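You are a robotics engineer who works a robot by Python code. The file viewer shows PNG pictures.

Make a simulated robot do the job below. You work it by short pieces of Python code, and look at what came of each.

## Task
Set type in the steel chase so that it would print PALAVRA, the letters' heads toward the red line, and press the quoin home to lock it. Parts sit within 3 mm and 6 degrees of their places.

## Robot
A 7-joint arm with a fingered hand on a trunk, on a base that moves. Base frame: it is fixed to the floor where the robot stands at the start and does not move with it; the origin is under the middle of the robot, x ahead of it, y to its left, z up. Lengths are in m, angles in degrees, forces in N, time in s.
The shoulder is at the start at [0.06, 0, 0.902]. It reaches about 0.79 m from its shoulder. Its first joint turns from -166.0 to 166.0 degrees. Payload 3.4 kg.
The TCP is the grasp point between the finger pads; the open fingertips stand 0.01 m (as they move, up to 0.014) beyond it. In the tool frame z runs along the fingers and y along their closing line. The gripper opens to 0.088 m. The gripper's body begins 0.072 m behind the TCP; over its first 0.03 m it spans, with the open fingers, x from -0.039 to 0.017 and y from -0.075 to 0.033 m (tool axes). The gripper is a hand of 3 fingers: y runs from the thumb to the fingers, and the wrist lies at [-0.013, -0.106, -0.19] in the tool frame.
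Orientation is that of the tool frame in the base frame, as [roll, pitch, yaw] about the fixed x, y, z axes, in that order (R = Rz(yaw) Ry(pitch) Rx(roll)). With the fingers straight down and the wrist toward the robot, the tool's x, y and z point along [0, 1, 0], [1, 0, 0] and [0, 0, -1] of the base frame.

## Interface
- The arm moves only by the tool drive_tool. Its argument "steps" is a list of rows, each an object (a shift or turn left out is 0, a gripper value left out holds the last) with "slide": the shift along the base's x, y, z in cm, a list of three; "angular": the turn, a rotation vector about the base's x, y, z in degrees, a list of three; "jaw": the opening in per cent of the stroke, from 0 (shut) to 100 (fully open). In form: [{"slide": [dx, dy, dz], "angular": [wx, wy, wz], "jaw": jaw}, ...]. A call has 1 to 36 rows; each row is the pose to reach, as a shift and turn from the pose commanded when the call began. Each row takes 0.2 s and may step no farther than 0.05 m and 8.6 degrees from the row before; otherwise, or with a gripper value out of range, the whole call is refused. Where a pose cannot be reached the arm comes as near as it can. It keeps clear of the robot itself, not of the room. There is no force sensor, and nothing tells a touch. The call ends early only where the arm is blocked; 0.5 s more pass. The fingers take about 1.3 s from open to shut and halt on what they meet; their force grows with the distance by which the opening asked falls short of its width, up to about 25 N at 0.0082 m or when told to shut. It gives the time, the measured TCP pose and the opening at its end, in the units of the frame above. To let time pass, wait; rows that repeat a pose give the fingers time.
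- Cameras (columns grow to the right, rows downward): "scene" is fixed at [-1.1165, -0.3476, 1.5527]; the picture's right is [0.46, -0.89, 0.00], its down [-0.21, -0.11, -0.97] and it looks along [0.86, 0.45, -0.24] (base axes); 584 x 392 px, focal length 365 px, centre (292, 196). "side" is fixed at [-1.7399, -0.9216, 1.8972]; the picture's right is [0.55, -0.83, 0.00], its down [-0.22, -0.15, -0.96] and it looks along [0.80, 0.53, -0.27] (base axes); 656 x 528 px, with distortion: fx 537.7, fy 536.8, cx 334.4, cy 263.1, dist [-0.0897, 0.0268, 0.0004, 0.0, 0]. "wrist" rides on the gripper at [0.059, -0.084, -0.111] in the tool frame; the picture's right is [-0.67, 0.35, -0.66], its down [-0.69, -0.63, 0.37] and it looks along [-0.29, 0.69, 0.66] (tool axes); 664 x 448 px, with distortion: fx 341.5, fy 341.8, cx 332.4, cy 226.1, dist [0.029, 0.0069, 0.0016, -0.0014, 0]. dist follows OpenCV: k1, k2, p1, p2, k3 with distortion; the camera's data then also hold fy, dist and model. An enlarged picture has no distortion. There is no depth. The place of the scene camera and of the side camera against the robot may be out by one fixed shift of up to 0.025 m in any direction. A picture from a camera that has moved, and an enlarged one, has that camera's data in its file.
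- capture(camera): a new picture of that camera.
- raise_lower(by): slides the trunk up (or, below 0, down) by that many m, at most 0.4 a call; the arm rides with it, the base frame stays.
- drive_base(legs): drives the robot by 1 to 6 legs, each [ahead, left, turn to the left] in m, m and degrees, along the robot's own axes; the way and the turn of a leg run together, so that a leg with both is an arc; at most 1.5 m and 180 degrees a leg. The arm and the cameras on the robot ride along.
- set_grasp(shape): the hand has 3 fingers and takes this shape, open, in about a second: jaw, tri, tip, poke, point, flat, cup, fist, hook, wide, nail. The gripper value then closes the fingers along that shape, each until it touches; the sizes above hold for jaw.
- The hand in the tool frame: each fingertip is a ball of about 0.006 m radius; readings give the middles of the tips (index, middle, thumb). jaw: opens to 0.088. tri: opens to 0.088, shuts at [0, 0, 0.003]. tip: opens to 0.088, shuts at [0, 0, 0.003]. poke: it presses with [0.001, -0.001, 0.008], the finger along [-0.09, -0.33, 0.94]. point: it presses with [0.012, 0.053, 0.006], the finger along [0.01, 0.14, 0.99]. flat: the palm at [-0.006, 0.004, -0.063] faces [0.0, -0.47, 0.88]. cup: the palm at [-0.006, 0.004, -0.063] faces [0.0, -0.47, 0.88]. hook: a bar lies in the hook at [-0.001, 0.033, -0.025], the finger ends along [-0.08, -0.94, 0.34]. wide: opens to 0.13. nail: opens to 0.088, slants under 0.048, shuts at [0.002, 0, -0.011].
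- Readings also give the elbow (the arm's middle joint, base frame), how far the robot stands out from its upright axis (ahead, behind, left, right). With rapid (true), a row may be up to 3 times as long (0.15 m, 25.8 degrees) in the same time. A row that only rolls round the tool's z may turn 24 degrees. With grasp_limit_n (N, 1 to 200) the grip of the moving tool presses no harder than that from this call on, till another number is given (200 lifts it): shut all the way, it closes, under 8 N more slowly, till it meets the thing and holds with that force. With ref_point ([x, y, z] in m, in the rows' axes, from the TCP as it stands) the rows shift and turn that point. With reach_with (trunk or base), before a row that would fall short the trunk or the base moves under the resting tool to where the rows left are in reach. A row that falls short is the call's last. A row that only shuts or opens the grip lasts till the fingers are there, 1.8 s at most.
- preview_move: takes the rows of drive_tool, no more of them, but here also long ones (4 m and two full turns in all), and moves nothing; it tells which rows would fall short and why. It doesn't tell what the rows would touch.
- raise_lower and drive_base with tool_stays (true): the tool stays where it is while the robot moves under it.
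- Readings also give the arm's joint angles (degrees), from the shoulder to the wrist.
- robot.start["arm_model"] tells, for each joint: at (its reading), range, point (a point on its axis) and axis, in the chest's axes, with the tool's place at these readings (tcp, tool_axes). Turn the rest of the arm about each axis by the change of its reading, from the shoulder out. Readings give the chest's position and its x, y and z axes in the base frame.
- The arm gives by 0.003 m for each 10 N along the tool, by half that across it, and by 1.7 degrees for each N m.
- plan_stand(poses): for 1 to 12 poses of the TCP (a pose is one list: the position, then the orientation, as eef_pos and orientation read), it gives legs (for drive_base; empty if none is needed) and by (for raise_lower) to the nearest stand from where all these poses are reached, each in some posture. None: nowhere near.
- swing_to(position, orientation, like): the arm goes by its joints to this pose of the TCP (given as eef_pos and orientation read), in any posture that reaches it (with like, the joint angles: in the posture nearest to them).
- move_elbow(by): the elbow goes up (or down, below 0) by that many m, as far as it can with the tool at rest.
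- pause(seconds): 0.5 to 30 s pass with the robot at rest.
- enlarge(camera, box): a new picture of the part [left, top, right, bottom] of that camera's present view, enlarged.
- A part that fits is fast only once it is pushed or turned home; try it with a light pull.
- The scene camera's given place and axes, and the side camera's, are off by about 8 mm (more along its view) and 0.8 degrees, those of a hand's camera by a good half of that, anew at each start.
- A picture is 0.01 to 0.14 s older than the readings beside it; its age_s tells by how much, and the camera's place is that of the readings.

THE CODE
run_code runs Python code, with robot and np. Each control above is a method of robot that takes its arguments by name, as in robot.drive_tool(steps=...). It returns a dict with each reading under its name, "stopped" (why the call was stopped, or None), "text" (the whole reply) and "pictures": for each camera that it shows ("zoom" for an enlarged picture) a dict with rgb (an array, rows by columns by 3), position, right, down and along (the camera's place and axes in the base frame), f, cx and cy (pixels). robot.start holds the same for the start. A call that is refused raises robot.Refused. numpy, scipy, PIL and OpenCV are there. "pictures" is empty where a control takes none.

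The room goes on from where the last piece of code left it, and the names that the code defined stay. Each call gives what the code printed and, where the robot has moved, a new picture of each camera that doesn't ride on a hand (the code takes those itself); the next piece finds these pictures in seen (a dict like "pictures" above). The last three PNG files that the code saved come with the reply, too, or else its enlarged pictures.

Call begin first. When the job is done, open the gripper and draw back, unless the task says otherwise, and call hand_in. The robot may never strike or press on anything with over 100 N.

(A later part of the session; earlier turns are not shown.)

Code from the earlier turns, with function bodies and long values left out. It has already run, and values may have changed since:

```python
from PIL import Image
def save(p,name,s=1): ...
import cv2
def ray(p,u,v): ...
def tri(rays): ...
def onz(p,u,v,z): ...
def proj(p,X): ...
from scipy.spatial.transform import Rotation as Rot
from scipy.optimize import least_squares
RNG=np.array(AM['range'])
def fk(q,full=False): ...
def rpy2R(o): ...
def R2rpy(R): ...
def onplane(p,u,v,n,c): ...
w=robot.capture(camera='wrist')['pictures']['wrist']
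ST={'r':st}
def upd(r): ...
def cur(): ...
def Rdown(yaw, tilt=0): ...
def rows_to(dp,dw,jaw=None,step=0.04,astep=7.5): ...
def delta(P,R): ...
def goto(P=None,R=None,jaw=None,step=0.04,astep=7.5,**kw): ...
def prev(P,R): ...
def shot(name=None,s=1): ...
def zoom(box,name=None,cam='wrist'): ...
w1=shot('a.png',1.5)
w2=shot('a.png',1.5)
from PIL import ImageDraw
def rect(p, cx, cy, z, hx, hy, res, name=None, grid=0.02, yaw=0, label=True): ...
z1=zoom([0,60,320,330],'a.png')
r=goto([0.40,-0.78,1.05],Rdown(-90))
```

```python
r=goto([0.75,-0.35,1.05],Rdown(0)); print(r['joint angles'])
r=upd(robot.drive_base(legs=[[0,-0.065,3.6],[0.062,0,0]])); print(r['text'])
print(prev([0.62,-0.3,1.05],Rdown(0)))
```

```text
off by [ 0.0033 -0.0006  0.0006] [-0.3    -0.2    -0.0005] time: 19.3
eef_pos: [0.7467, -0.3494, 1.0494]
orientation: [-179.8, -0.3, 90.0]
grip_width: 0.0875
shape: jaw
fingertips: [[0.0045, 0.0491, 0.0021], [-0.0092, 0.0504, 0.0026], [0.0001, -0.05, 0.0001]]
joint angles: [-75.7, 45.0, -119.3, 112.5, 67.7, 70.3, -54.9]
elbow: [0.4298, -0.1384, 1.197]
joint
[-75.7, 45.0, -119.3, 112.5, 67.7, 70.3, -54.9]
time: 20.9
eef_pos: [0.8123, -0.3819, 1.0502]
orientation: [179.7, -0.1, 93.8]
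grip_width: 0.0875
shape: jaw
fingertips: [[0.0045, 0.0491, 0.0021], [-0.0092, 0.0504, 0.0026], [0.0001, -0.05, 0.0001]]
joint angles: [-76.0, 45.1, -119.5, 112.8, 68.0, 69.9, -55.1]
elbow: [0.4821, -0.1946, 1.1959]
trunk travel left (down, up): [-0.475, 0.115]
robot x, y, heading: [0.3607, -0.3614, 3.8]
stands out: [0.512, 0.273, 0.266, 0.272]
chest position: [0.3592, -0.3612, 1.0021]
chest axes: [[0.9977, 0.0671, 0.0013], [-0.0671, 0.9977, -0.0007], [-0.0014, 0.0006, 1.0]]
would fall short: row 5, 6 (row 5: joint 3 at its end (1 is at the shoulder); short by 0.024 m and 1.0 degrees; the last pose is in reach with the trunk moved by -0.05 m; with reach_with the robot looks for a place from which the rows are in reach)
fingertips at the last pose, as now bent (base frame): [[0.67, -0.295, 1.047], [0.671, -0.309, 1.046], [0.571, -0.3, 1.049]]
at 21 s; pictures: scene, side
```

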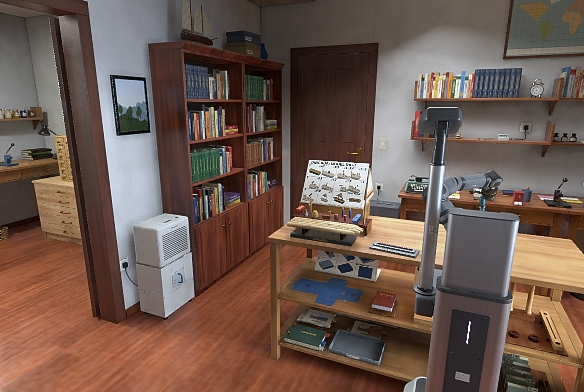

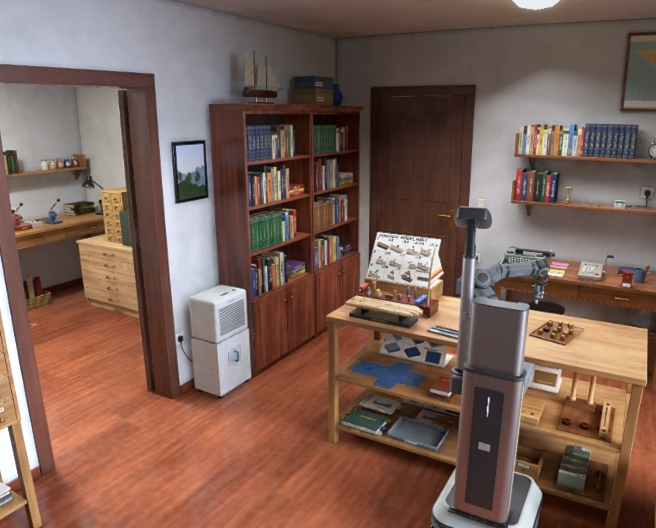

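```python
r=upd(robot.move_elbow(by=0.08)); print(r['joint angles'],r['elbow'])
def chest():
    r=ST['r']; return np.array(r['chest position']),np.array(r['chest axes']).T
def ik(P,R,q0=None,dz=0,w=0.0005):
    c,Rc=chest(); c=c+[0,0,dz]
    Pl=Rc.T@(np.array(P)-c);Rl=Rc.T@R
    if q0 is None: q0=np.array(ST['r']['joint angles'])
    q0=np.clip(q0,RNG[:,0]+3,RNG[:,1]-3)
    def f(q,w):
        p,Rr=fk(q)
        return np.r_[(p-Pl)*100,Rot.from_matrix(Rr@Rl.T).as_rotvec()*20,w*(q-q0)]
    s=least_squares(f,q0,bounds=(RNG[:,0]+2,RNG[:,1]-2),args=(w,))
    e=f(s.x,0)
    p,Rr,pts=fk(s.x,True)
    return s.x.round(1),round(np.linalg.norm(e[:3])*10,2),round(np.degrees(np.linalg.norm(e[3:6])/20),2),(Rc@pts[3]+c).round(3)
def Rt(yaw,tilt=0,side=0):
    return Rdown(yaw,tilt)@Rot.from_euler('y',side,degrees=True).as_matrix()
qn=np.array([0,40,0,70,0,50,0.])
for nm,P,hs in [('P',[1.066,-0.405,.84],(-25,65)),('R',[1.098,-0.45,.84],(12,)),('V',[1.103,-0.5,.84],(-50,40)),('A1',[1.018,-0.463,.84],(-20,)),('L',[1.015,-0.52,.84],(8,)),('A2',[0.912,-0.456,.84],(60,-30)),('A3',[0.914,-0.5,.84],(88,-2)),('Q',[0.978,-0.408,.84],(-15,)),('c0',[0.69,-0.09,.85],(-4,)),('c7',[0.70,0.09,.85],(-4,))]:
    for h in hs: print(nm,h,ik(P,Rdown(h),qn))
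```

```text
[-105.2, 21.3, -129.8, 112.8, 39.1, 50.2, -38.7] [0.4234, -0.28, 1.2543]
P -25 (array([ -2.5,  60. , -16.8,  51.7,  -2.6,  35.7,  28.8]), np.float64(0.0), np.float64(0.0), array([ 0.663, -0.341,  1.105]))
P 65 (array([ 20.8,  81. ,  26.7,  13.8,  10.4,  71.1, -81.6]), np.float64(25.25), np.float64(7.8), array([ 0.676, -0.419,  1.013]))
R 12 (array([ 17.9,  80.3,  12.9,  13.8,   4.4,  50.6, -29.4]), np.float64(7.59), np.float64(2.15), array([ 0.678, -0.413,  1.013]))
V -50 (array([  9.1,  80.7, -12.1,  13.8, -16.4,  55. ,  51.5]), np.float64(16.87), np.float64(4.72), array([ 0.682, -0.388,  1.011]))
V 40 (array([ 23.8,  80.9,   3.3,  13.8,  31.7,  57.9, -68.7]), np.float64(35.11), np.float64(10.28), array([ 0.669, -0.445,  1.01 ]))
A1 -20 (array([  5.7,  47.4, -11.7,  73.2,   2. ,  23.7,  11.4]), np.float64(0.0), np.float64(0.0), array([ 0.635, -0.371,  1.154]))
L 8 (array([ 34.4,  54.7,  17.2,  61.3,   8.9,  33.4, -38.5]), np.float64(0.0), np.float64(0.0), array([ 0.626, -0.466,  1.126]))
A2 60 (array([ 49.1,  49.5,  33.3,  76.9,  14.8,  54.8, -91.4]), np.float64(0.0), np.float64(0.0), array([ 0.587, -0.498,  1.15 ]))
A2 -30 (array([-14.8,  30.6, -31.7, 106.8,   2.4,  12.3,  23.3]), np.float64(0.0), np.float64(0.0), array([ 0.577, -0.324,  1.212]))
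A3 88 (array([  39.5,   67.6,   26. ,   39.6,   10.5,   88.9, -111.6]), np.float64(0.0), np.float64(0.0), array([ 0.635, -0.492,  1.073]))
A3 -2 (array([ 44. ,  32.1,  22.7, 101.5,   5.9,  13.7, -27.7]), np.float64(0.0), np.float64(0.0), array([ 0.556, -0.454,  1.207]))
Q -15 (array([ -1.6,  37.7, -13.1,  90.1,   1.4,  16.6,  11.4]), np.float64(0.0), np.float64(0.0), array([ 0.607, -0.347,  1.188]))
c0 -4 (array([-39.2,  10.5,  15.8, 129.2, -63. ,  40.1, 112.2]), np.float64(0.0), np.float64(0.0), array([ 0.473, -0.296,  1.253]))
c7 -4 (array([-75.7,  41.3, -15.3,  82.5, -33.4,  50.5,  93. ]), np.float64(0.0), np.float64(0.0), array([ 0.466, -0.166,  1.177]))
at 22 s; pictures: scene, side
```

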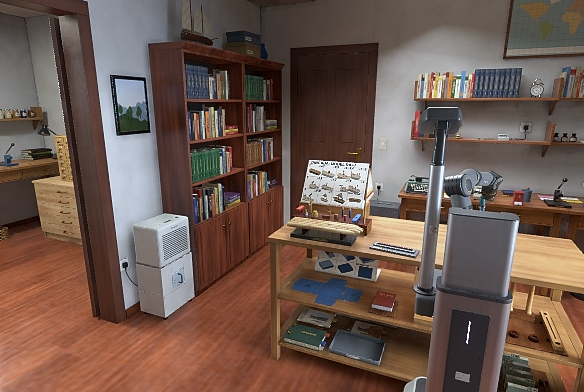

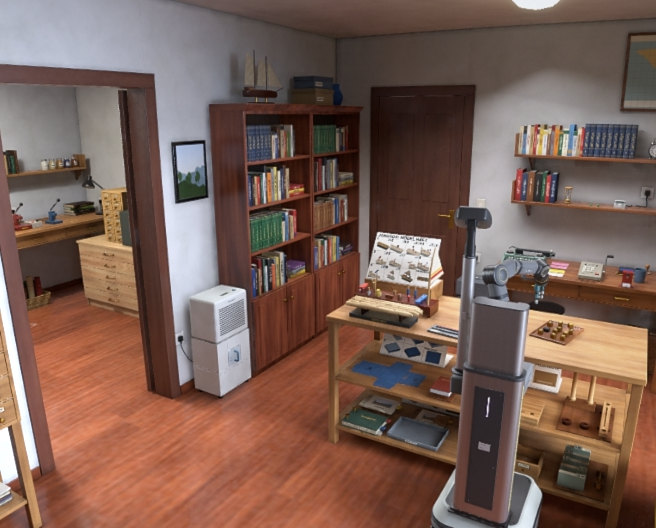

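```python
q,*e=ik([0.85,-0.37,1.05],Rdown(0),qn); print(q,e)
r=upd(robot.swing_to(position=[0.85,-0.37,1.05],orientation=[180,0,90],like=[float(x) for x in q])); print(r['joint angles'],r['elbow'])
print(prev([0.70,-0.10,0.95],Rdown(0)))
r=goto([0.70,-0.10,0.95],Rdown(0)); print(r['text'])
w4=shot('a.png',1.5)
```

```text
[  3.5  -4.8  -4.6 105.7   3.3  42.2  -6. ] [np.float64(0.0), np.float64(0.0), array([ 0.433, -0.36 ,  1.265])]
[-4.5, -4.8, -12.3, 105.2, 2.0, 42.5, -5.2] [0.4347, -0.3626, 1.2629]
every row is in reach
fingertips at the last pose, as now bent (base frame): [[0.748, -0.094, 0.947], [0.749, -0.108, 0.946], [0.649, -0.099, 0.948]]
off by [-0.0005 -0.0022  0.0034] [ 0.2     0.0003 -0.2   ] time: 28.4
eef_pos: [0.7005, -0.0978, 0.9466]
orientation: [180.0, 0.2, 90.2]
grip_width: 0.0875
shape: jaw
fingertips: [[0.0045, 0.0491, 0.0021], [-0.0092, 0.0504, 0.0026], [0.0001, -0.05, 0.0001]]
joint angles: [-10.4, -5.4, 39.0, 124.3, -38.9, 43.3, 78.6]
elbow: [0.4146, -0.3347, 1.2618]
joints a
time: 28.4
eef_pos: [0.7005, -0.0978, 0.9466]
orientation: [180.0, 0.2, 90.2]
grip_width: 0.0875
shape: jaw
fingertips: [[0.0045, 0.0491, 0.0021], [-0.0092, 0.0504, 0.0026], [0.0001, -0.05, 0.0001]]
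joint angles: [-10.4, -5.4, 39.0, 124.3, -38.9, 43.3, 78.6]
elbow: [0.4146, -0.3347, 1.2618]
joints allow a turn about the tool's z of: [120.0, -30.0]
trunk travel left (down, up): [-0.474, 0.116]
robot x, y, heading: [0.3606, -0.3613, 3.8]
stands out: [0.419, 0.273, 0.324, 0.272]
chest position: [0.3607, -0.3604, 1.0018]
chest axes: [[0.9977, 0.067, 0.0007], [-0.067, 0.9977, -0.0009], [-0.0007, 0.0008, 1.0]]
at 28 s; pictures: scene, side, a.png
```

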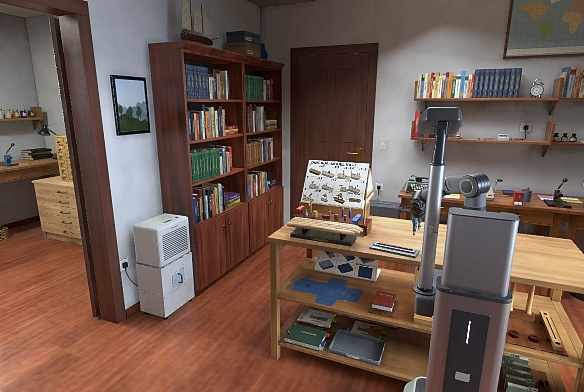

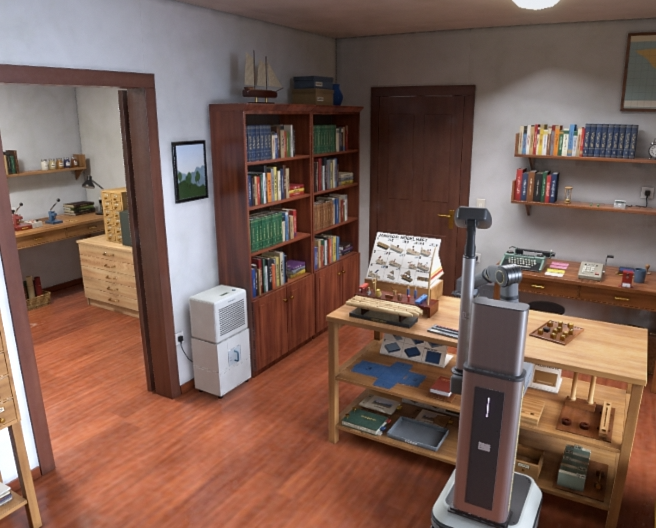

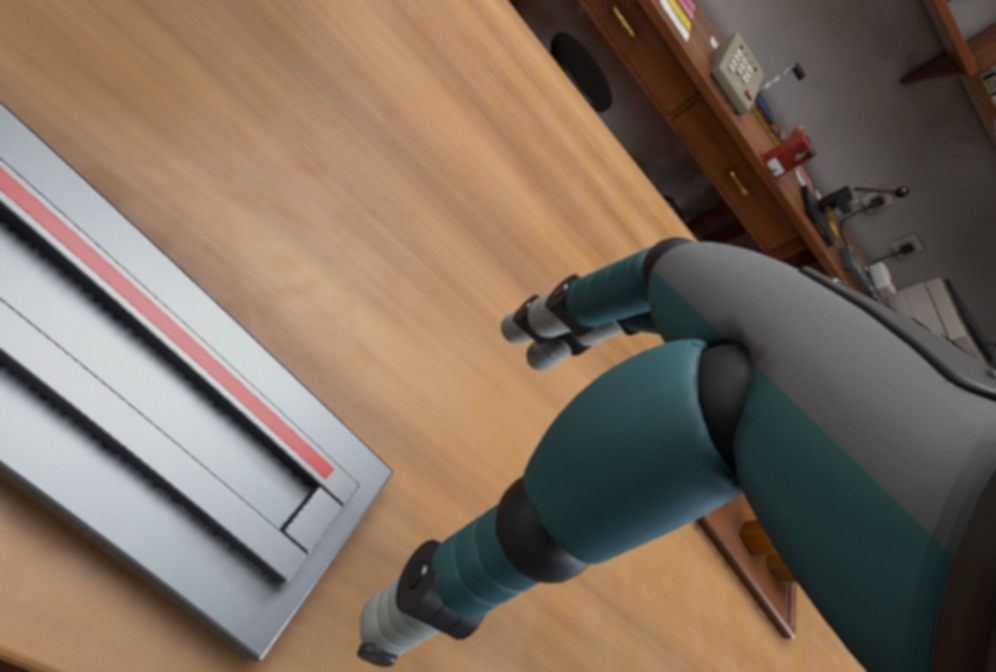

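```python
views=[([0.66,-0.08,1.0],Rt(0)),([0.66,-0.03,0.93],Rt(0)),([0.69,-0.075,0.89],Rt(-4)),([0.69,0.06,0.89],Rt(-4)),
([0.66,0.0,0.95],Rt(-35)),([0.68,-0.05,0.92],Rt(-30,-15)),([0.67,-0.10,0.95],Rt(40)),([0.70,-0.12,0.93],Rt(80)),([0.70,-0.04,0.92],Rt(95)),([0.72,-0.10,0.97],Rt(110,-15)),([0.70,-0.06,0.93],Rt(60,-15,15)),([0.72,-0.08,0.93],Rt(20,-20,0)),([0.68,-0.06,0.93],Rt(20,10,-15))]
CAL=[]
for P,R in views:
    t=prev(P,R)
    if not t.startswith('every row'):
        print('skip',P,t[:200]); continue
    r=goto(P,R); upd(robot.pause(seconds=0.5))
    CAL.append(shot()); print(r['eef_pos'],r['joint angles'])
def montage(ims,name,cols=4,s=0.5):
    ims=[np.array(Image.fromarray(i).resize((int(i.shape[1]*s),int(i.shape[0]*s)),Image.LANCZOS)) for i in ims]
    while len(ims)%cols: ims.append(np.zeros_like(ims[0]))
    Image.fromarray(np.vstack([np.hstack(ims[i:i+cols]) for i in range(0,len(ims),cols)])).save(name)
montage([c['rgb'] for c in CAL],'a.png')
```

```text
[0.6589, -0.08, 1.0] [-14.7, -12.7, 40.1, 119.2, -28.9, 53.7, 72.9]
[0.6583, -0.0296, 0.9311] [-17.0, 8.2, 48.8, 116.6, -52.0, 55.3, 98.9]
off by [-0.0009  0.0044 -0.0029] [-0.1925  0.1137  0.0002] time: 32.5
eef_pos: [0.6909, -0.0794, 0.8929]
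orientation: [179.9, -0.2, 86.0]
grip_width: 0.0875
shape: jaw
fingertips: [[0.0045, 0.0491, 0.0021], [-0.0092, 0.0504, 0.0026], [0.0001, -0.05, 0.0001]]
joint angles: [-12.7, 7.1, 43.9, 124.9, -56.3, 46.9, 102.7]
elbow: [0.4717, -0.3187, 1.2542]
joints 
[0.6909, -0.0794, 0.8929] [-12.7, 7.1, 43.9, 124.9, -56.3, 46.9, 102.7]
[0.6898, 0.0627, 0.8909] [-34.2, 36.7, 41.0, 90.4, -66.3, 68.5, 106.7]
[0.6603, 0.002, 0.9491] [-35.6, 27.6, 39.9, 90.1, -50.8, 88.2, 124.4]
[0.6802, -0.0491, 0.9179] [-14.5, 17.8, 44.7, 104.9, -37.6, 68.2, 107.9]
[0.6699, -0.1015, 0.9517] [-22.9, -16.6, 16.3, 134.8, 5.2, 24.2, 0.3]
[0.6987, -0.1199, 0.9286] [-41.6, -1.7, -19.5, 125.2, 44.9, 42.7, -84.7]
off by [-0.0023 -0.0036 -0.0011] [0.3985 0.0342 0.2   ] time: 46.5
eef_pos: [0.7023, -0.0364, 0.9211]
orientation: [-179.6, 0.0, -175.2]
grip_width: 0.0875
shape: jaw
fingertips: [[0.0045, 0.0491, 0.0021], [-0.0092, 0.0504, 0.0026], [0.0001, -0.05, 0.0001]]
joint angles: [-44.4, 12.9, -14.0, 109.7, 48.7, 48.4, -90.3]
elbow: [0.4865, -0.2968, 1.2474]
join
[0.7023, -0.0364, 0.9211] [-44.4, 12.9, -14.0, 109.7, 48.7, 48.4, -90.3]
[0.7209, -0.1024, 0.9693] [-43.3, 11.9, -16.9, 97.6, 27.2, 68.8, -89.1]
[0.7009, -0.0622, 0.931] [-48.0, 11.7, -18.4, 107.5, 32.4, 50.2, -37.3]
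[0.7172, -0.0803, 0.929] [-62.1, 10.5, -24.8, 107.1, -2.7, 47.5, 23.7]
[0.6821, -0.059, 0.93] [-82.2, 2.6, -19.2, 125.5, -64.6, 47.2, 87.8]
at 56 s; pictures: scene, side, a.png
```

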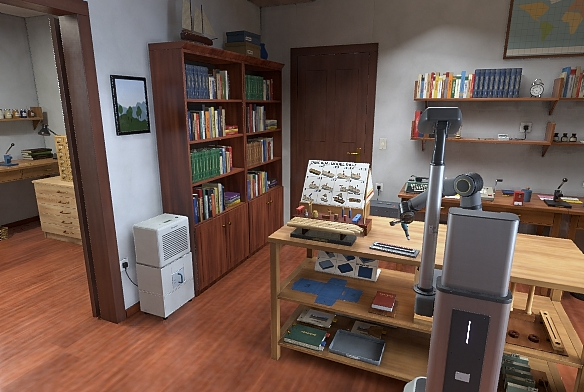

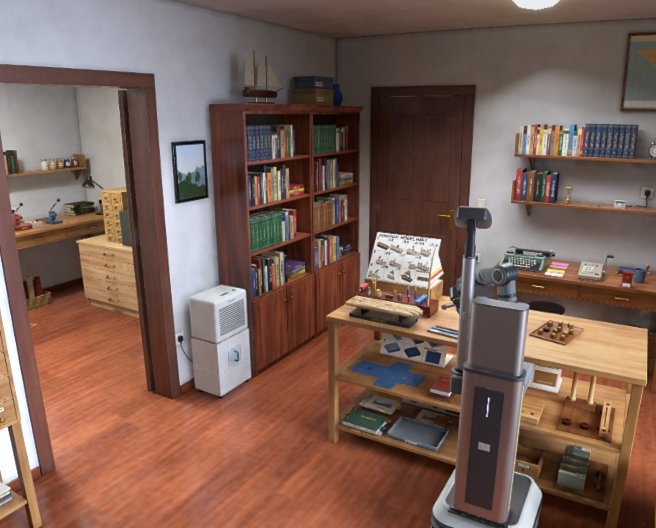

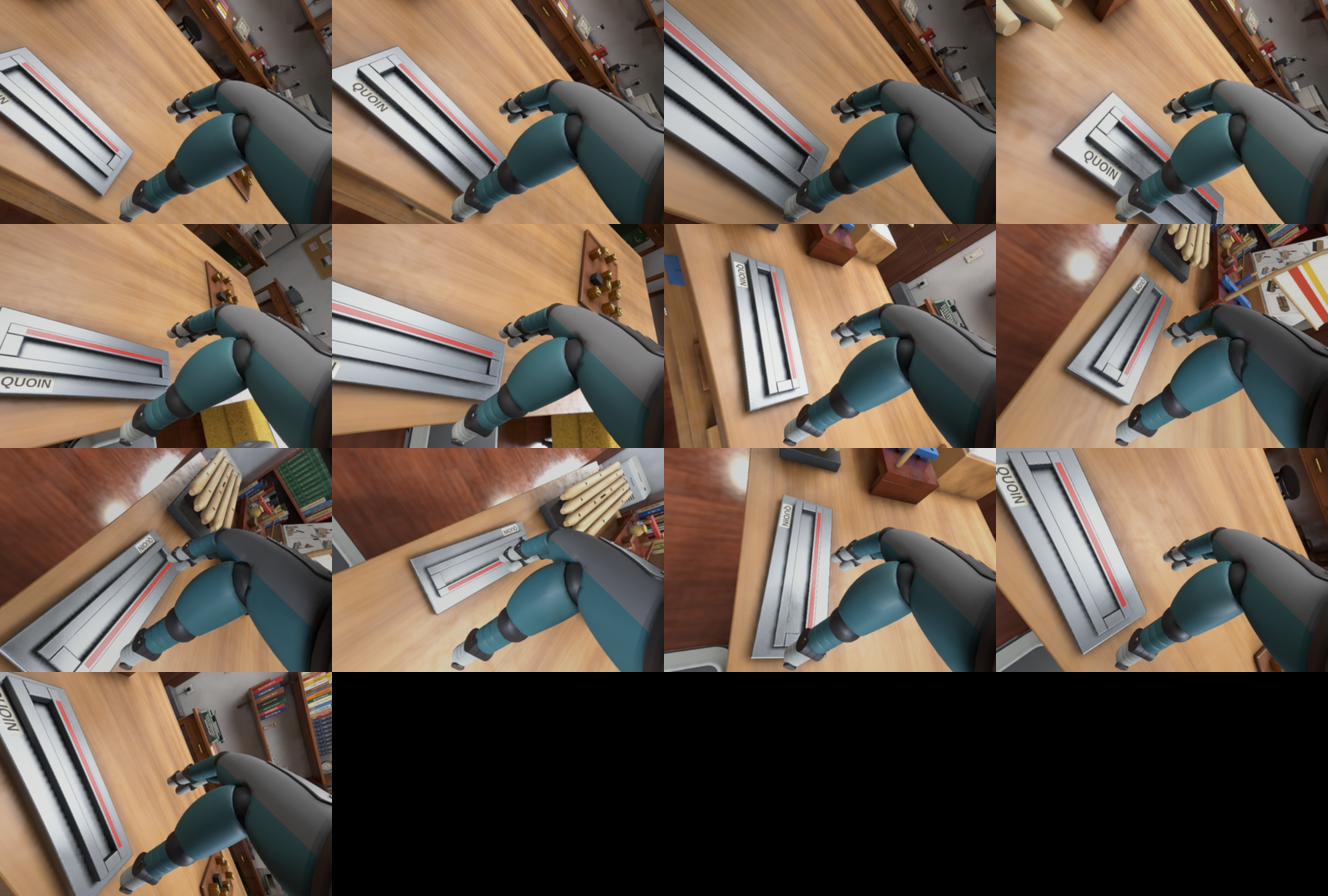

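```python
from scipy import ndimage as ndi
handmask=np.zeros((448,664),np.uint8)
cv2.fillPoly(handmask,[np.array([(328,210),(375,176),(430,152),(520,158),(664,225),(664,448),(545,448),(492,338),(440,362),(385,395),(340,408),(310,432),(262,448),(234,448),(234,400),(275,355),(325,320),(345,290),(365,262),(345,252),(330,232)],np.int32)],1)
def red_pts(p):
    im=p['rgb'].astype(float); m=im[...,0]-2*im[...,1]+im[...,2]
    m=ndi.gaussian_filter(m,0.6)
    lab,n=ndi.label((m>38)&(im[...,0]>130))
    c=proj(p,[[0.712+0.065*t,t,0.843] for t in np.linspace(-0.09,0.09,40)])
    pts=[]
    for k in range(1,n+1):
        ys,xs=np.nonzero(lab==k)
        if len(ys)<80: continue
        d=np.min(np.hypot(xs[:,None]-c[:,0],ys[:,None]-c[:,1]),1)
        if np.median(d)>25: continue
        reg=ndi.binary_dilation(lab==k,iterations=3)
        mx=ndi.maximum_filter(m*reg,9); f=m-0.5*mx
        for (dy,dx) in ((0,1),(1,0)):
            a=f[:448-dy,:664-dx];b=f[dy:,dx:];ok=(a*b<0)&reg[:448-dy,:664-dx]&(mx[:448-dy,:664-dx]>38)&(handmask[:448-dy,:664-dx]==0)
            yy,xx=np.nonzero(ok);t=a[ok]/(a[ok]-b[ok])
            pts.append(np.c_[xx+dx*t,yy+dy*t])
    pts=np.vstack(pts); pts=pts[(pts[:,0]>4)&(pts[:,1]>4)&(pts[:,1]<443)]
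    return pts
def normpts(p,uv):
    uv=np.asarray(uv,float).reshape(-1,1,2)
    K=np.array([[p['f'],0,p['cx']],[0,p.get('fy',p['f']),p['cy']],[0,0,1]])
    d=np.array(p['dist'],float) if p.get('dist') is not None else np.zeros(5)
    xy=cv2.undistortPoints(uv,K,d)[:,0]; return np.c_[xy,np.ones(len(xy))]
def campose(p,c):
    R=np.stack([p['right'],p['down'],p['along']],1)
    U,_,Vt=np.linalg.svd(R);R=U@Vt
    return np.array(p['position'])+R@c[:3],R@Rot.from_rotvec(c[3:6]).as_matrix()
RP=[normpts(p,red_pts(p)) for p in CAL]; print([len(x) for x in RP])
def res_view(p,n,x):
    o,R=campose(p,x[:6]); cx,cy,z,yaw,L,W=x[6:12]
    d=n@R.T; t=(z-o[2])/d[:,2]; X=o+d*t[:,None]
    a=(X[:,0]-cx)*np.cos(yaw)+(X[:,1]-cy)*np.sin(yaw); b=-(X[:,0]-cx)*np.sin(yaw)+(X[:,1]-cy)*np.cos(yaw)
    ea=np.abs(a)-W/2; eb=np.abs(b)-L/2
    return np.maximum(ea,eb)*1000,eb>ea,a,b
def resid(x,wend=3):
    out=[]
    for p,n in zip(CAL,RP):
        e,isend,a,b=res_view(p,n,x); out.append(e*np.where(np.abs(b)>0.085,wend,0.5))
    return np.r_[np.concatenate(out),x[:3]/0.005*.5,x[3:6]/0.008*.5]
x0=np.r_[np.zeros(6),0.712,0,0.843,-0.065,0.184,0.005]
s=least_squares(resid,x0,loss='soft_l1',f_scale=0.5,x_scale=1e-3)
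s=least_squares(resid,s.x,loss='soft_l1',f_scale=0.3,x_scale=1e-3)
X=s.x;print(X[:3]*1000,np.degrees(X[3:6]),X[6:],np.degrees(X[9]))
for p,n in zip(CAL,RP):
    e,isend,a,b=res_view(p,n,X)
    f=lambda m: round(float(np.median(e[m])),2) if m.sum()>1 else None
    print(f(~isend&(a>0)),f(~isend&(a<0)),f(isend&(b>0)),f(isend&(b<0)),round(e.std(),2))
```

```text
[746, 770, 1093, 457, 678, 834, 522, 476, 734, 304, 473, 862, 854]
[-0.5019 -2.1274  1.75  ] [ 0.1659  1.0385 -0.2864] [ 0.7177 -0.002   0.8456 -0.0601  0.1846  0.006 ] -3.444382401628184
-0.24 0.27 -1.58 0.69 0.31
-0.77 0.77 -1.33 None 0.78
-0.02 0.0 None 0.08 0.09
-0.7 0.82 0.99 0.68 0.72
0.83 -0.77 0.17 1.63 0.82
-0.03 -0.07 None 0.23 0.11
0.12 0.08 -0.12 0.14 0.26
-1.79 1.93 1.49 -0.4 1.86
0.65 -0.66 None -2.33 0.92
-0.16 0.08 None -1.74 0.33
1.13 -1.11 1.83 None 1.19
-0.04 0.0 -0.08 -0.9 0.12
0.43 -0.29 -0.61 -0.44 0.43
at 56 s; pictures: none, as the robot has not moved
```

```python
for p in CAL:
    P,R=p['tcp']; Rc=np.stack([p['right'],p['down'],p['along']],1)
    print(R.T@(p['position']-P),Rot.from_matrix(R.T@Rc).as_rotvec(degrees=True).round(2),p['age_s'])
r1=robot.pause(seconds=0.5);r2=robot.pause(seconds=2);print(r1['eef_pos'],r2['eef_pos'],r1['orientation'],r2['orientation'],r1['joint angles'],r2['joint angles'])
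print(robot.capture(camera='wrist').keys())
```

```text
[ 0.0594 -0.0845 -0.1109] [-41.41  46.76 130.76] 0.016
[ 0.0587 -0.0837 -0.1095] [-41.63  46.77 130.77] 0.041
[ 0.0586 -0.0835 -0.1103] [-41.48  46.78 130.77] 0.032
[ 0.0584 -0.0852 -0.108 ] [-41.47  46.77 130.86] 0.045
[ 0.0599 -0.0834 -0.1109] [-41.7   46.73 130.8 ] 0.023
[ 0.0576 -0.0847 -0.1113] [-41.6   46.98 130.78] 0.048
[ 0.0581 -0.0844 -0.1109] [-41.54  46.72 130.79] 0.03
[ 0.0591 -0.0838 -0.1098] [-41.62  46.75 130.68] 0.024
[ 0.0586 -0.0852 -0.1107] [-41.78  46.91 130.67] 0.017
[ 0.0583 -0.0849 -0.1105] [-41.82  46.88 130.79] 0.025
[ 0.0585 -0.0841 -0.1102] [-41.67  46.66 130.87] 0.038
[ 0.0596 -0.0826 -0.1106] [-41.58  46.97 130.86] 0.032
[ 0.0586 -0.0823 -0.1107] [-41.59  46.77 130.89] 0.042
[0.6819, -0.059, 0.9299] [0.6819, -0.059, 0.9299] [169.8, 15.1, 107.3] [169.8, 15.1, 107.3] [-82.1, 2.6, -19.2, 125.5, -64.5, 47.2, 87.7] [-82.1, 2.6, -19.2, 125.5, -64.5, 47.2, 87.7]
dict_keys(['stopped', 'text', 'taken', 'pictures'])
at 58 s; pictures: scene, side
```

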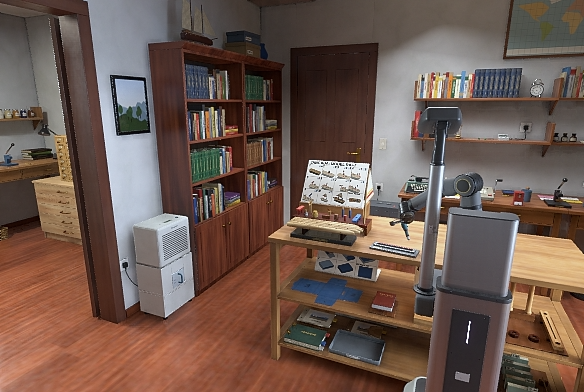

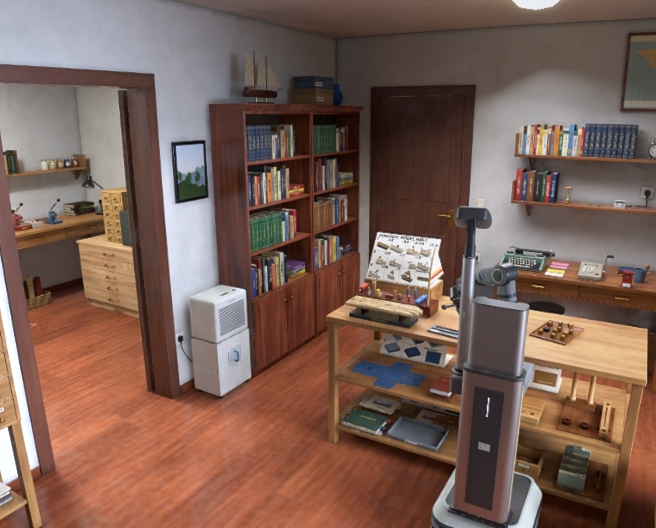

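```python
Ms=[];
for p in CAL:
    P,R=p['tcp']; Rc=np.stack([p['right'],p['down'],p['along']],1); Ms.append((R.T@(p['position']-P),R.T@Rc))
Mt=np.mean([m[0] for m in Ms],0); MR=Rot.from_matrix(np.array([m[1] for m in Ms])).mean().as_matrix(); print(Mt,MR.T)
def blend(p,wt,wr,Pc=None,Rcm=None):
    P,R=p['tcp'] if Pc is None else (Pc,Rcm)
    Rc=np.stack([p['right'],p['down'],p['along']],1)
    o=(1-wt)*np.array(p['position'])+wt*(P+R@Mt)
    Rb=Rot.from_matrix(np.array([Rc,R@MR])).mean([1-wr+1e-9,wr+1e-9]).as_matrix()
    q=dict(p);q.update(position=o,right=Rb[:,0],down=Rb[:,1],along=Rb[:,2]);return q
CAL0=list(CAL)
def fit(C,verbose=False):
    global CAL
    CAL=C
    s=least_squares(resid,X,loss='soft_l1',f_scale=1.0,x_scale=1e-3); x=s.x
    errs=[]
    for p,n in zip(CAL,RP):
        e,isend,a,b=res_view(p,n,x)
        f=lambda m: round(float(np.median(e[m])),2) if m.sum()>1 else np.nan
        row=(f(~isend&(a>0)),f(~isend&(a<0)),f(isend&(b>0)),f(isend&(b<0))); errs.append(row)
        if verbose: print(row)
    errs=np.array(errs)
    print('cost',round(s.cost),np.sqrt(np.nanmean(errs**2,0)),x[:3]*1000,np.degrees(x[3:6]),x[6:],np.degrees(x[9]))
    CAL=CAL0
    return x
for wt,wr in [(0,0),(0.5,0.5),(1,1),(1,0),(0,1)]:
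    print(wt,wr); fit([blend(p,wt,wr) for p in CAL0])
print('cmd'); fit([blend(p,1,1,np.array(v[0]),v[1]) for p,v in zip(CAL0,views)])
```

```text
[ 0.0587 -0.084  -0.1103] [[-0.6695  0.3487 -0.6559]
 [-0.6857 -0.6297  0.3651]
 [-0.2857  0.6941  0.6607]]
0 0
cost 1356 [0.7389 0.7622 0.9816 1.0254] [-0.1782 -2.022   1.6843] [ 0.1511  0.9377 -0.2228] [ 0.7177 -0.0019  0.8454 -0.0611  0.1848  0.006 ] -3.4993729794159125
0.5 0.5
cost 769 [0.5079 0.5402 0.7147 0.8955] [ 1.6874 -1.5775  2.6331] [0.0424 0.4882 0.3097] [ 0.7178 -0.0021  0.8453 -0.07    0.1845  0.006 ] -4.013302230963906
1 1
cost 1051 [0.5387 0.5511 0.7517 1.0145] [ 2.3246 -0.9239  3.7461] [-0.0626  0.2257  0.8928] [ 0.7179 -0.0023  0.8446 -0.0805  0.1842  0.0059] -4.610534319880136
1 0
cost 892 [0.4765 0.5101 0.6532 0.6629] [ 1.1899 -0.691   4.0875] [0.0183 0.4236 0.7838] [ 0.718  -0.0022  0.8439 -0.079   0.1841  0.006 ] -4.5259972228990435
0 1
cost 1340 [0.7573 0.7766 0.9112 0.6786] [ 1.4465 -2.3419  1.0239] [ 0.0663  0.6502 -0.0977] [ 0.7175 -0.0019  0.8463 -0.063   0.1847  0.006 ] -3.610187410358786
cmd
cost 2512 [1.1877 1.1353 0.5932 1.2401] [5.2537 0.0369 3.9667] [-0.3423 -1.4796  1.2224] [ 0.7181 -0.0004  0.8365 -0.0902  0.1929  0.0061] -5.165476220602927
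at 58 s; pictures: none, as the robot has not moved
```

```python
XC=fit([blend(p,0.6,0.5) for p in CAL0])
def fix(p,c=None):
    c=XC[:6] if c is None else c
    q=blend(p,0.6,0.5); o,R=campose(q,c); q.update(position=o,right=R[:,0],down=R[:,1],along=R[:,2]); return q
def zoomat(Xp,half,name=None):
    P,R=cur(); Rc=R@MR; pp=dict(position=P+R@Mt,right=Rc[:,0],down=Rc[:,1],along=Rc[:,2],f=341.5,fy=341.8,cx=332.4,cy=226.1,dist=CAL0[0]['dist'])
    u,v=proj(pp,Xp)[0]; hw=half*664/448
    u=np.clip(u,hw,664-hw);v=np.clip(v,half,448-half)
    return zoom([u-hw,v-half,u+hw,v+half],name)
goto([0.70,0.03,0.92],Rt(0,-10)); upd(robot.pause(seconds=0.5))
zl=zoomat([0.70,0.09,0.845],90,'a.png'); wl=shot()
goto([0.69,-0.11,0.92],Rt(20,-10)); upd(robot.pause(seconds=0.5))
zr=zoomat([0.695,-0.09,0.845],90,'b.png'); wr_=shot()
rect(fix(CAL0[6]),0.70,0.0,0.845,0.06,0.14,0.0002,'c.png',grid=0.01,yaw=-4)
```

```text
cost 751 [0.4841 0.5175 0.6805 0.9019] [ 1.708  -1.4369  2.8227] [0.0266 0.447  0.4207] [ 0.7178 -0.0021  0.845  -0.072   0.1845  0.006 ] -4.127549459531261
off by [-0.0016  0.0012 -0.003 ] [ 0.1033 -0.2816 -0.3   ] time: 62.3
eef_pos: [0.6916, -0.1112, 0.923]
orientation: [-169.7, 0.0, 110.3]
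grip_width: 0.0876
shape: jaw
fingertips: [[0.0045, 0.0491, 0.0021], [-0.0092, 0.0504, 0.0026], [0.0001, -0.05, 0.0001]]
joint angles: [-64.5, -5.0, -22.7, 126.3, -22.5, 35.7, 40.8]
elbow: [0.4373, -0.3572, 1.2645]
joints
at 63 s; pictures: scene, side, a.png, b.png, c.png
```

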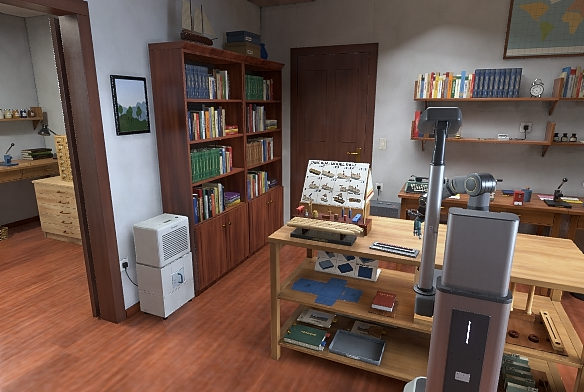

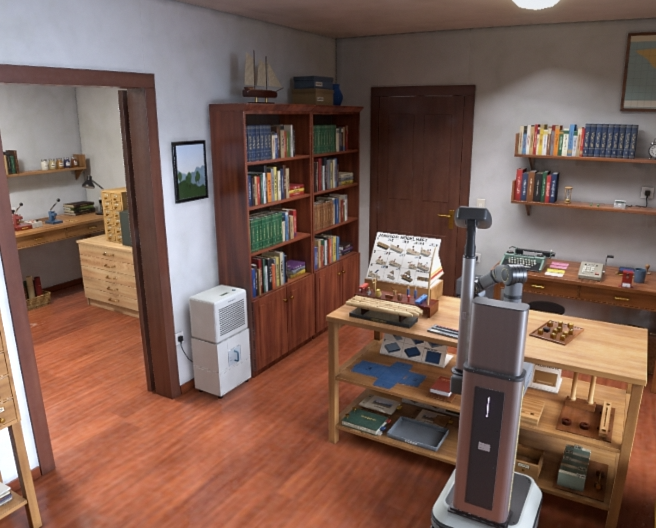

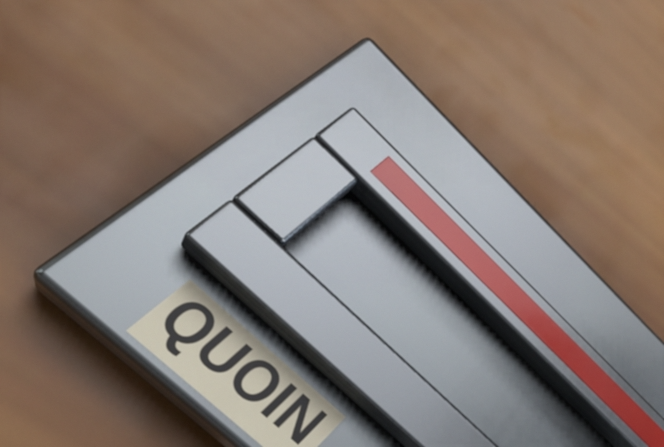

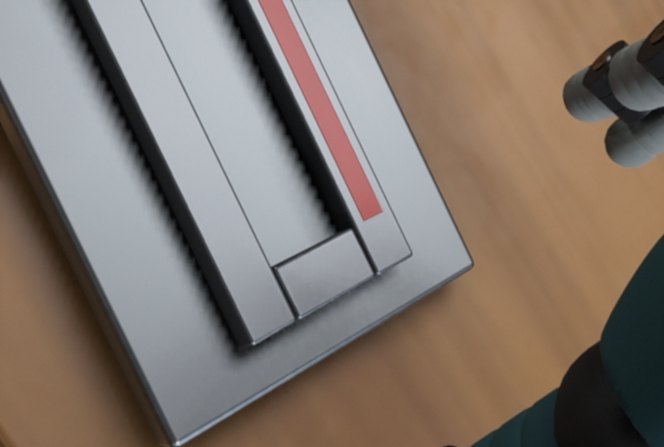

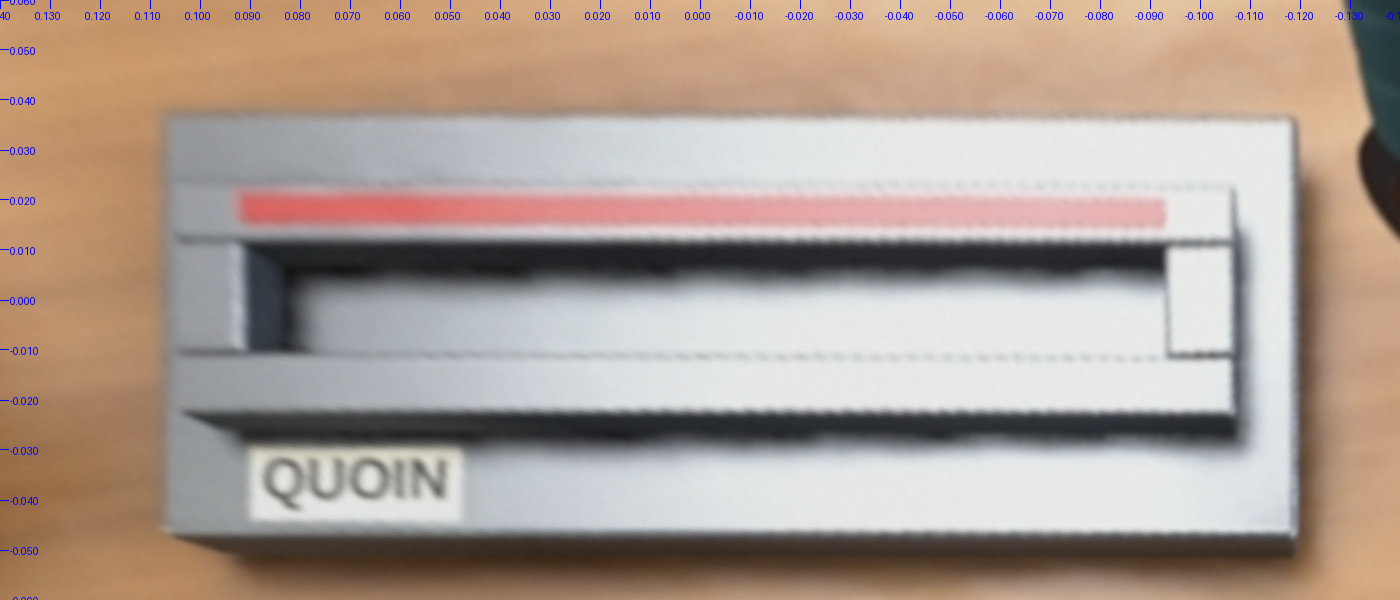

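```python
def pj(p,Xw,o=None,R=None):
    if o is None: o=np.array(p['position']);R=np.stack([p['right'],p['down'],p['along']],1)
    c=(np.atleast_2d(Xw)-o)@R; x=c[:,0]/c[:,2];y=c[:,1]/c[:,2]
    if p.get('dist') is not None:
        k1,k2,p1,p2,k3=p['dist']; r2=x*x+y*y; f=1+k1*r2+k2*r2*r2
        x,y=x*f+2*p1*x*y+p2*(r2+2*x*x),y*f+p1*(r2+2*y*y)+2*p2*x*y
    return np.c_[p['f']*x+p['cx'],p.get('fy',p['f'])*y+p['cy']]
def feat(p,kind):
    key='_f'+kind
    if key not in p:
        im=p['rgb'].astype(float)
        f={'red':im[...,0]-2*im[...,1]+im[...,2],'lum':im.mean(2),'wood':im[...,0]-im[...,2],'g':im[...,1]}[kind]
        p[key]=ndi.gaussian_filter(f,0.7)
    return p[key]
def edge_search(p,uv,nrm,kind,sign,rng,minmag):
    ts=np.arange(-rng,rng+0.01,0.25); F=feat(p,kind)
    S=ndi.map_coordinates(F,[uv[:,1,None]+nrm[:,1,None]*ts,uv[:,0,None]+nrm[:,0,None]*ts],order=1,mode='nearest')
    G=ndi.gaussian_filter1d(S,2.0,axis=1,order=1,mode='nearest')*4
    G=G*sign if sign else np.abs(G)
    i=np.clip(G.argmax(1),1,len(ts)-2); k=np.arange(len(i))
    a,b,c=G[k,i-1],G[k,i],G[k,i+1]; den=a-2*b+c
    off=np.where(den<0,0.5*(a-c)/np.where(den<0,den,-1),0)
    ok=(b>minmag)&(i>1)&(i<len(ts)-2)
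    return uv+nrm*(ts[i]+0.25*np.clip(off,-1,1))[:,None],ok
def Rz(a): c,s=np.cos(a),np.sin(a); return np.array([[c,-s,0],[s,c,0],[0,0,1]])
# chase dims: red centre a, red half width, red half length, far inner a, near outer a, plate far, plate near, plate left, plate right, wall height
G0=np.array([0.0173,0.003,0.0923,0.0115,-0.0235,0.040,-0.040,0.117,-0.117,0.010])
def chase_segs(g):
    ar,hw,hl,af,an,pf,pn,pl,pr,H=g
    # p0,p1,outward normal,feature,sign,n samples
    return [((ar+hw,-hl+.002,0),(ar+hw,hl-.002,0),(1,0,0),'red',-1,30),((ar-hw,-hl+.002,0),(ar-hw,hl-.002,0),(-1,0,0),'red',-1,30),
     ((ar-.0015,hl,0),(ar+.0015,hl,0),(0,1,0),'red',-1,6),((ar-.0015,-hl,0),(ar+.0015,-hl,0),(0,-1,0),'red',-1,6),
     ((af,-.088,0),(af,.088,0),(-1,0,0),'lum',-1,30),((an,-.1,0),(an,.1,0),(-1,0,0),'lum',-1,30),
     ((pf,-.11,-H),(pf,.11,-H),(1,0,0),'wood',1,30),((pn,-.11,-H),(pn,.11,-H),(-1,0,0),'lum',-1,30),
     ((-.036,pl,-H),(.036,pl,-H),(0,1,0),'wood',1,16),((-.036,pr,-H),(.036,pr,-H),(0,-1,0),'wood',1,16)]
def seg_pts(g):
    P=[];N=[];I=[]
    for i,(a,b,n,k,s,m) in enumerate(chase_segs(g)):
        t=np.linspace(0,1,m)[:,None];P.append(np.array(a)*(1-t)+np.array(b)*t);N.append(np.tile(n,(m,1)));I+= [i]*m
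    return np.vstack(P),np.vstack(N).astype(float),np.array(I)
def inhand(p,uv):
    if p.get('dist') is None:
        uv=np.c_[(uv[:,0]-p['cx'])/p['f']*341.5+332.4,(uv[:,1]-p['cy'])/p['f']*341.8+226.1]
    m=p.get('mask',handmask)
    return m[np.clip(uv[:,1],0,447).astype(int),np.clip(uv[:,0],0,663).astype(int)]>0
def chase_meas(p,o,R,ch,g,rng):
    P,N,I=seg_pts(g); Rc=Rz(ch[3]); W=P@Rc.T+ch[:3]; Tn=np.cross(N,[0,0,1])@Rc.T
    uv=pj(p,W,o,R); t=pj(p,W+Tn*1e-4,o,R)-uv; t/=np.linalg.norm(t,axis=1)[:,None]
    n=np.c_[t[:,1],-t[:,0]]; n*=np.sign(((pj(p,W+N@Rc.T*1e-4,o,R)-uv)*n).sum(1))[:,None]
    oc=Rc.T@(o-ch[:3]); h,w=p['rgb'].shape[:2]
    ok=(uv[:,0]>6)&(uv[:,0]<w-6)&(uv[:,1]>6)&(uv[:,1]<h-6)&~inhand(p,uv)&((W-o)@R[:,2]>0.05)
    facing=((oc-P)*N).sum(1)
    ok&=np.where(np.isin(I,[4,5,7]),facing>0.02,True)&np.where(np.isin(I,[6,8,9]),facing<0.0,True)
    M=uv.copy()
    for i,sg in enumerate(chase_segs(g)):
        m=I==i; M[m],k=edge_search(p,uv[m],n[m],sg[3],sg[4],rng,4); ok[m]&=k
    return M,n,ok,I
def cam2(p,c,d):
    o,R=campose(p,c); return o+d[:3],Rot.from_rotvec(d[3:6]).as_matrix()@R
BV=[blend(p,0.55,0.5) for p in CAL0+[wl,wr_]]
nv=len(BV)
ch0=np.array([0.7005,-0.001,0.845,np.radians(-4.1)])
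x=np.r_[XC[:6],ch0,G0,np.zeros(6*nv)]
def ba_res(x,MS):
    c=x[:6];ch=x[6:10];g=x[10:20];P,N,I=seg_pts(g);W=P@Rz(ch[3]).T+ch[:3];out=[]
    for j,(p,(M,n,ok,_)) in enumerate(zip(BV,MS)):
        d=x[20+6*j:26+6*j];o,R=cam2(p,c,d)
        e=((pj(p,W[ok],o,R)-M[ok])*n[ok]).sum(1)/0.5
        out.append(np.sign(e)*np.sqrt(2*(np.sqrt(1+e*e)-1)))
        out.append(d[:3]/0.0004);out.append(d[3:]/0.0014)
    out.append(c[:3]/0.004);out.append(c[3:]/0.008);out.append([(g[3]+g[4]+0.012)/1e-5])
    return np.concatenate(out)
for it,rng in enumerate((8,4,2.5)):
    MS=[chase_meas(p,*cam2(p,x[:6],x[20+6*j:26+6*j]),x[6:10],x[10:20],rng) for j,p in enumerate(BV)]
    s=least_squares(ba_res,x,args=(MS,),x_scale=1e-3,max_nfev=25);x=s.x
    print(round(s.cost),len(s.fun),x[:3]*1000,np.degrees(x[3:6]),x[6:9],np.degrees(x[9]),x[10:20]*1000)
print(np.c_[x[20:].reshape(-1,6)[:,:3]*1000,np.degrees(x[20:].reshape(-1,6)[:,3:])].round(2))
cov=np.linalg.inv(s.jac.T@s.jac);print(np.sqrt(np.diag(cov))[:20]*1000)
XB=x.copy()
```

```text
271 2425 [ 2.0764 -1.7356  0.3773] [0.0168 0.2386 0.3141] [ 0.7006 -0.0001  0.8438] -4.0471061125952765 [  17.1478    3.05     93.529    11.3098  -23.3098   44.3302  -43.8749
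  119.9246 -120.3075   10.6518]
248 2435 [ 1.894  -1.8588  0.5772] [-0.0228  0.2269  0.2676] [ 0.7006 -0.      0.8435] -4.014572796159446 [  17.1345    3.0508   93.5022   11.302   -23.302    44.3806  -43.9204
  119.9176 -120.4409   10.7671]
242 2434 [ 1.879  -1.8508  0.5843] [-0.0217  0.2295  0.2685] [ 0.7006 -0.      0.8435] -4.015314451780386 [  17.1341    3.0505   93.5003   11.3016  -23.3016   44.3776  -43.9189
  119.9099 -120.441    10.7628]
[[-0.08 -0.09  0.76  0.01 -0.05  0.04]
 [ 0.24  0.29  0.34  0.04 -0.04  0.08]
 [-1.11  0.31  0.54  0.01  0.    0.08]
 [ 0.16  0.33 -0.66  0.11  0.04  0.2 ]
 [ 0.14 -0.24 -0.72 -0.05  0.05  0.1 ]
 [-0.5  -0.29  0.53 -0.07  0.02 -0.03]
 [ 0.85  0.37 -0.58 -0.01 -0.01 -0.12]
 [ 0.61  0.47  0.01 -0.06 -0.08 -0.2 ]
 [-0.64 -0.89 -0.21 -0.11  0.08 -0.06]
 [ 0.02 -0.17 -0.1  -0.01  0.02 -0.  ]
 [-0.3  -0.22 -0.43 -0.07  0.06 -0.05]
 [ 0.59  0.07 -0.25  0.02 -0.1  -0.05]
 [-0.16 -0.04  0.6   0.01  0.01 -0.05]
 [ 0.37  0.08 -0.1  -0.05 -0.05  0.07]
 [-0.19  0.01  0.26  0.01 -0.06  0.02]]
[0.5354 0.4343 0.7214 1.5537 1.0585 1.5854 0.23   0.2252 0.7511 2.1249
 0.0602 0.015  0.2185 0.045  0.045  0.1337 0.1016 0.29   0.289  0.0956]
at 63 s; pictures: none, as the robot has not moved
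```

```python
XC=XB[:6].copy(); CH=XB[6:10].copy(); G=XB[10:20].copy()
def fix(p,c=None):
    q=blend(p,0.55,0.5); o,R=campose(q,XC); q.update(position=o,right=R[:,0],down=R[:,1],along=R[:,2]); return q
def settle(): return upd(robot.pause(seconds=0.5))
goto([0.80,-0.3,0.97],Rt(10)); 
TV=[]
for P,R in [([0.95,-0.47,0.92],Rt(0)),([1.03,-0.50,0.93],Rt(0)),([0.98,-0.40,0.92],Rt(-50))]:
    t=prev(P,R)
    if not t.startswith('every row'): print(t); continue
    r=goto(P,R); settle(); print(r['joint angles'])
    TV.append(dict(w=fix(shot()),q=fix(zoomat([0.978,-0.408,0.84],50)),a=fix(zoomat([1.018,-0.463,0.84],50))))
montage([t['w']['rgb'] for t in TV],'a.png',2,1)
montage([t[k]['rgb'] for t in TV for k in 'qa'],'b.png',2,1)
```

```text
off by [ 0.0026 -0.001   0.0038] [ 0. -0.  0.] time: 65.5
eef_pos: [0.7974, -0.299, 0.9662]
orientation: [-180.0, 0.0, 100.0]
grip_width: 0.0876
shape: jaw
fingertips: [[0.0045, 0.0491, 0.0021], [-0.0092, 0.0504, 0.0026], [0.0001, -0.05, 0.0001]]
joint angles: [-55.2, -17.2, -47.4, 127.3, -25.0, 28.8, 16.9]
elbow: [0.4119, -0.4184, 1.2557]
joint
off by [-0.0002  0.0015 -0.0028] [ 0.1     0.4    -0.0003] time: 68.3
eef_pos: [0.9502, -0.4715, 0.9228]
orientation: [179.6, 0.1, 90.0]
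grip_width: 0.0876
shape: jaw
fingertips: [[0.0045, 0.0491, 0.0021], [-0.0092, 0.0504, 0.0026], [0.0001, -0.05, 0.0001]]
joint angles: [-123.0, -35.6, -130.3, 89.5, -31.3, 31.0, 4.0]
elbow: [0.5453, -0.4792, 1.201]
joints 
[-123.0, -35.6, -130.3, 89.5, -31.3, 31.0, 4.0]
[-134.8, -57.1, -126.9, 54.7, -41.9, 47.5, -0.5]
off by [-0.0023 -0.0017  0.0013] [-0.2176 -0.0514  0.2998] time: 73.3
eef_pos: [0.9823, -0.3983, 0.9187]
orientation: [-179.8, -0.1, 39.7]
grip_width: 0.0876
shape: jaw
fingertips: [[0.0045, 0.0491, 0.0021], [-0.0092, 0.0504, 0.0026], [0.0001, -0.05, 0.0001]]
joint angles: [-145.5, -50.2, -122.3, 74.3, -79.6, 71.5, 86.8]
elbow: [0.6171, -0.4393, 1.1539]
joi
[-145.5, -50.2, -122.3, 74.3, -79.6, 71.5, 86.8]
at 74 s; pictures: scene, side, a.png, b.png
```

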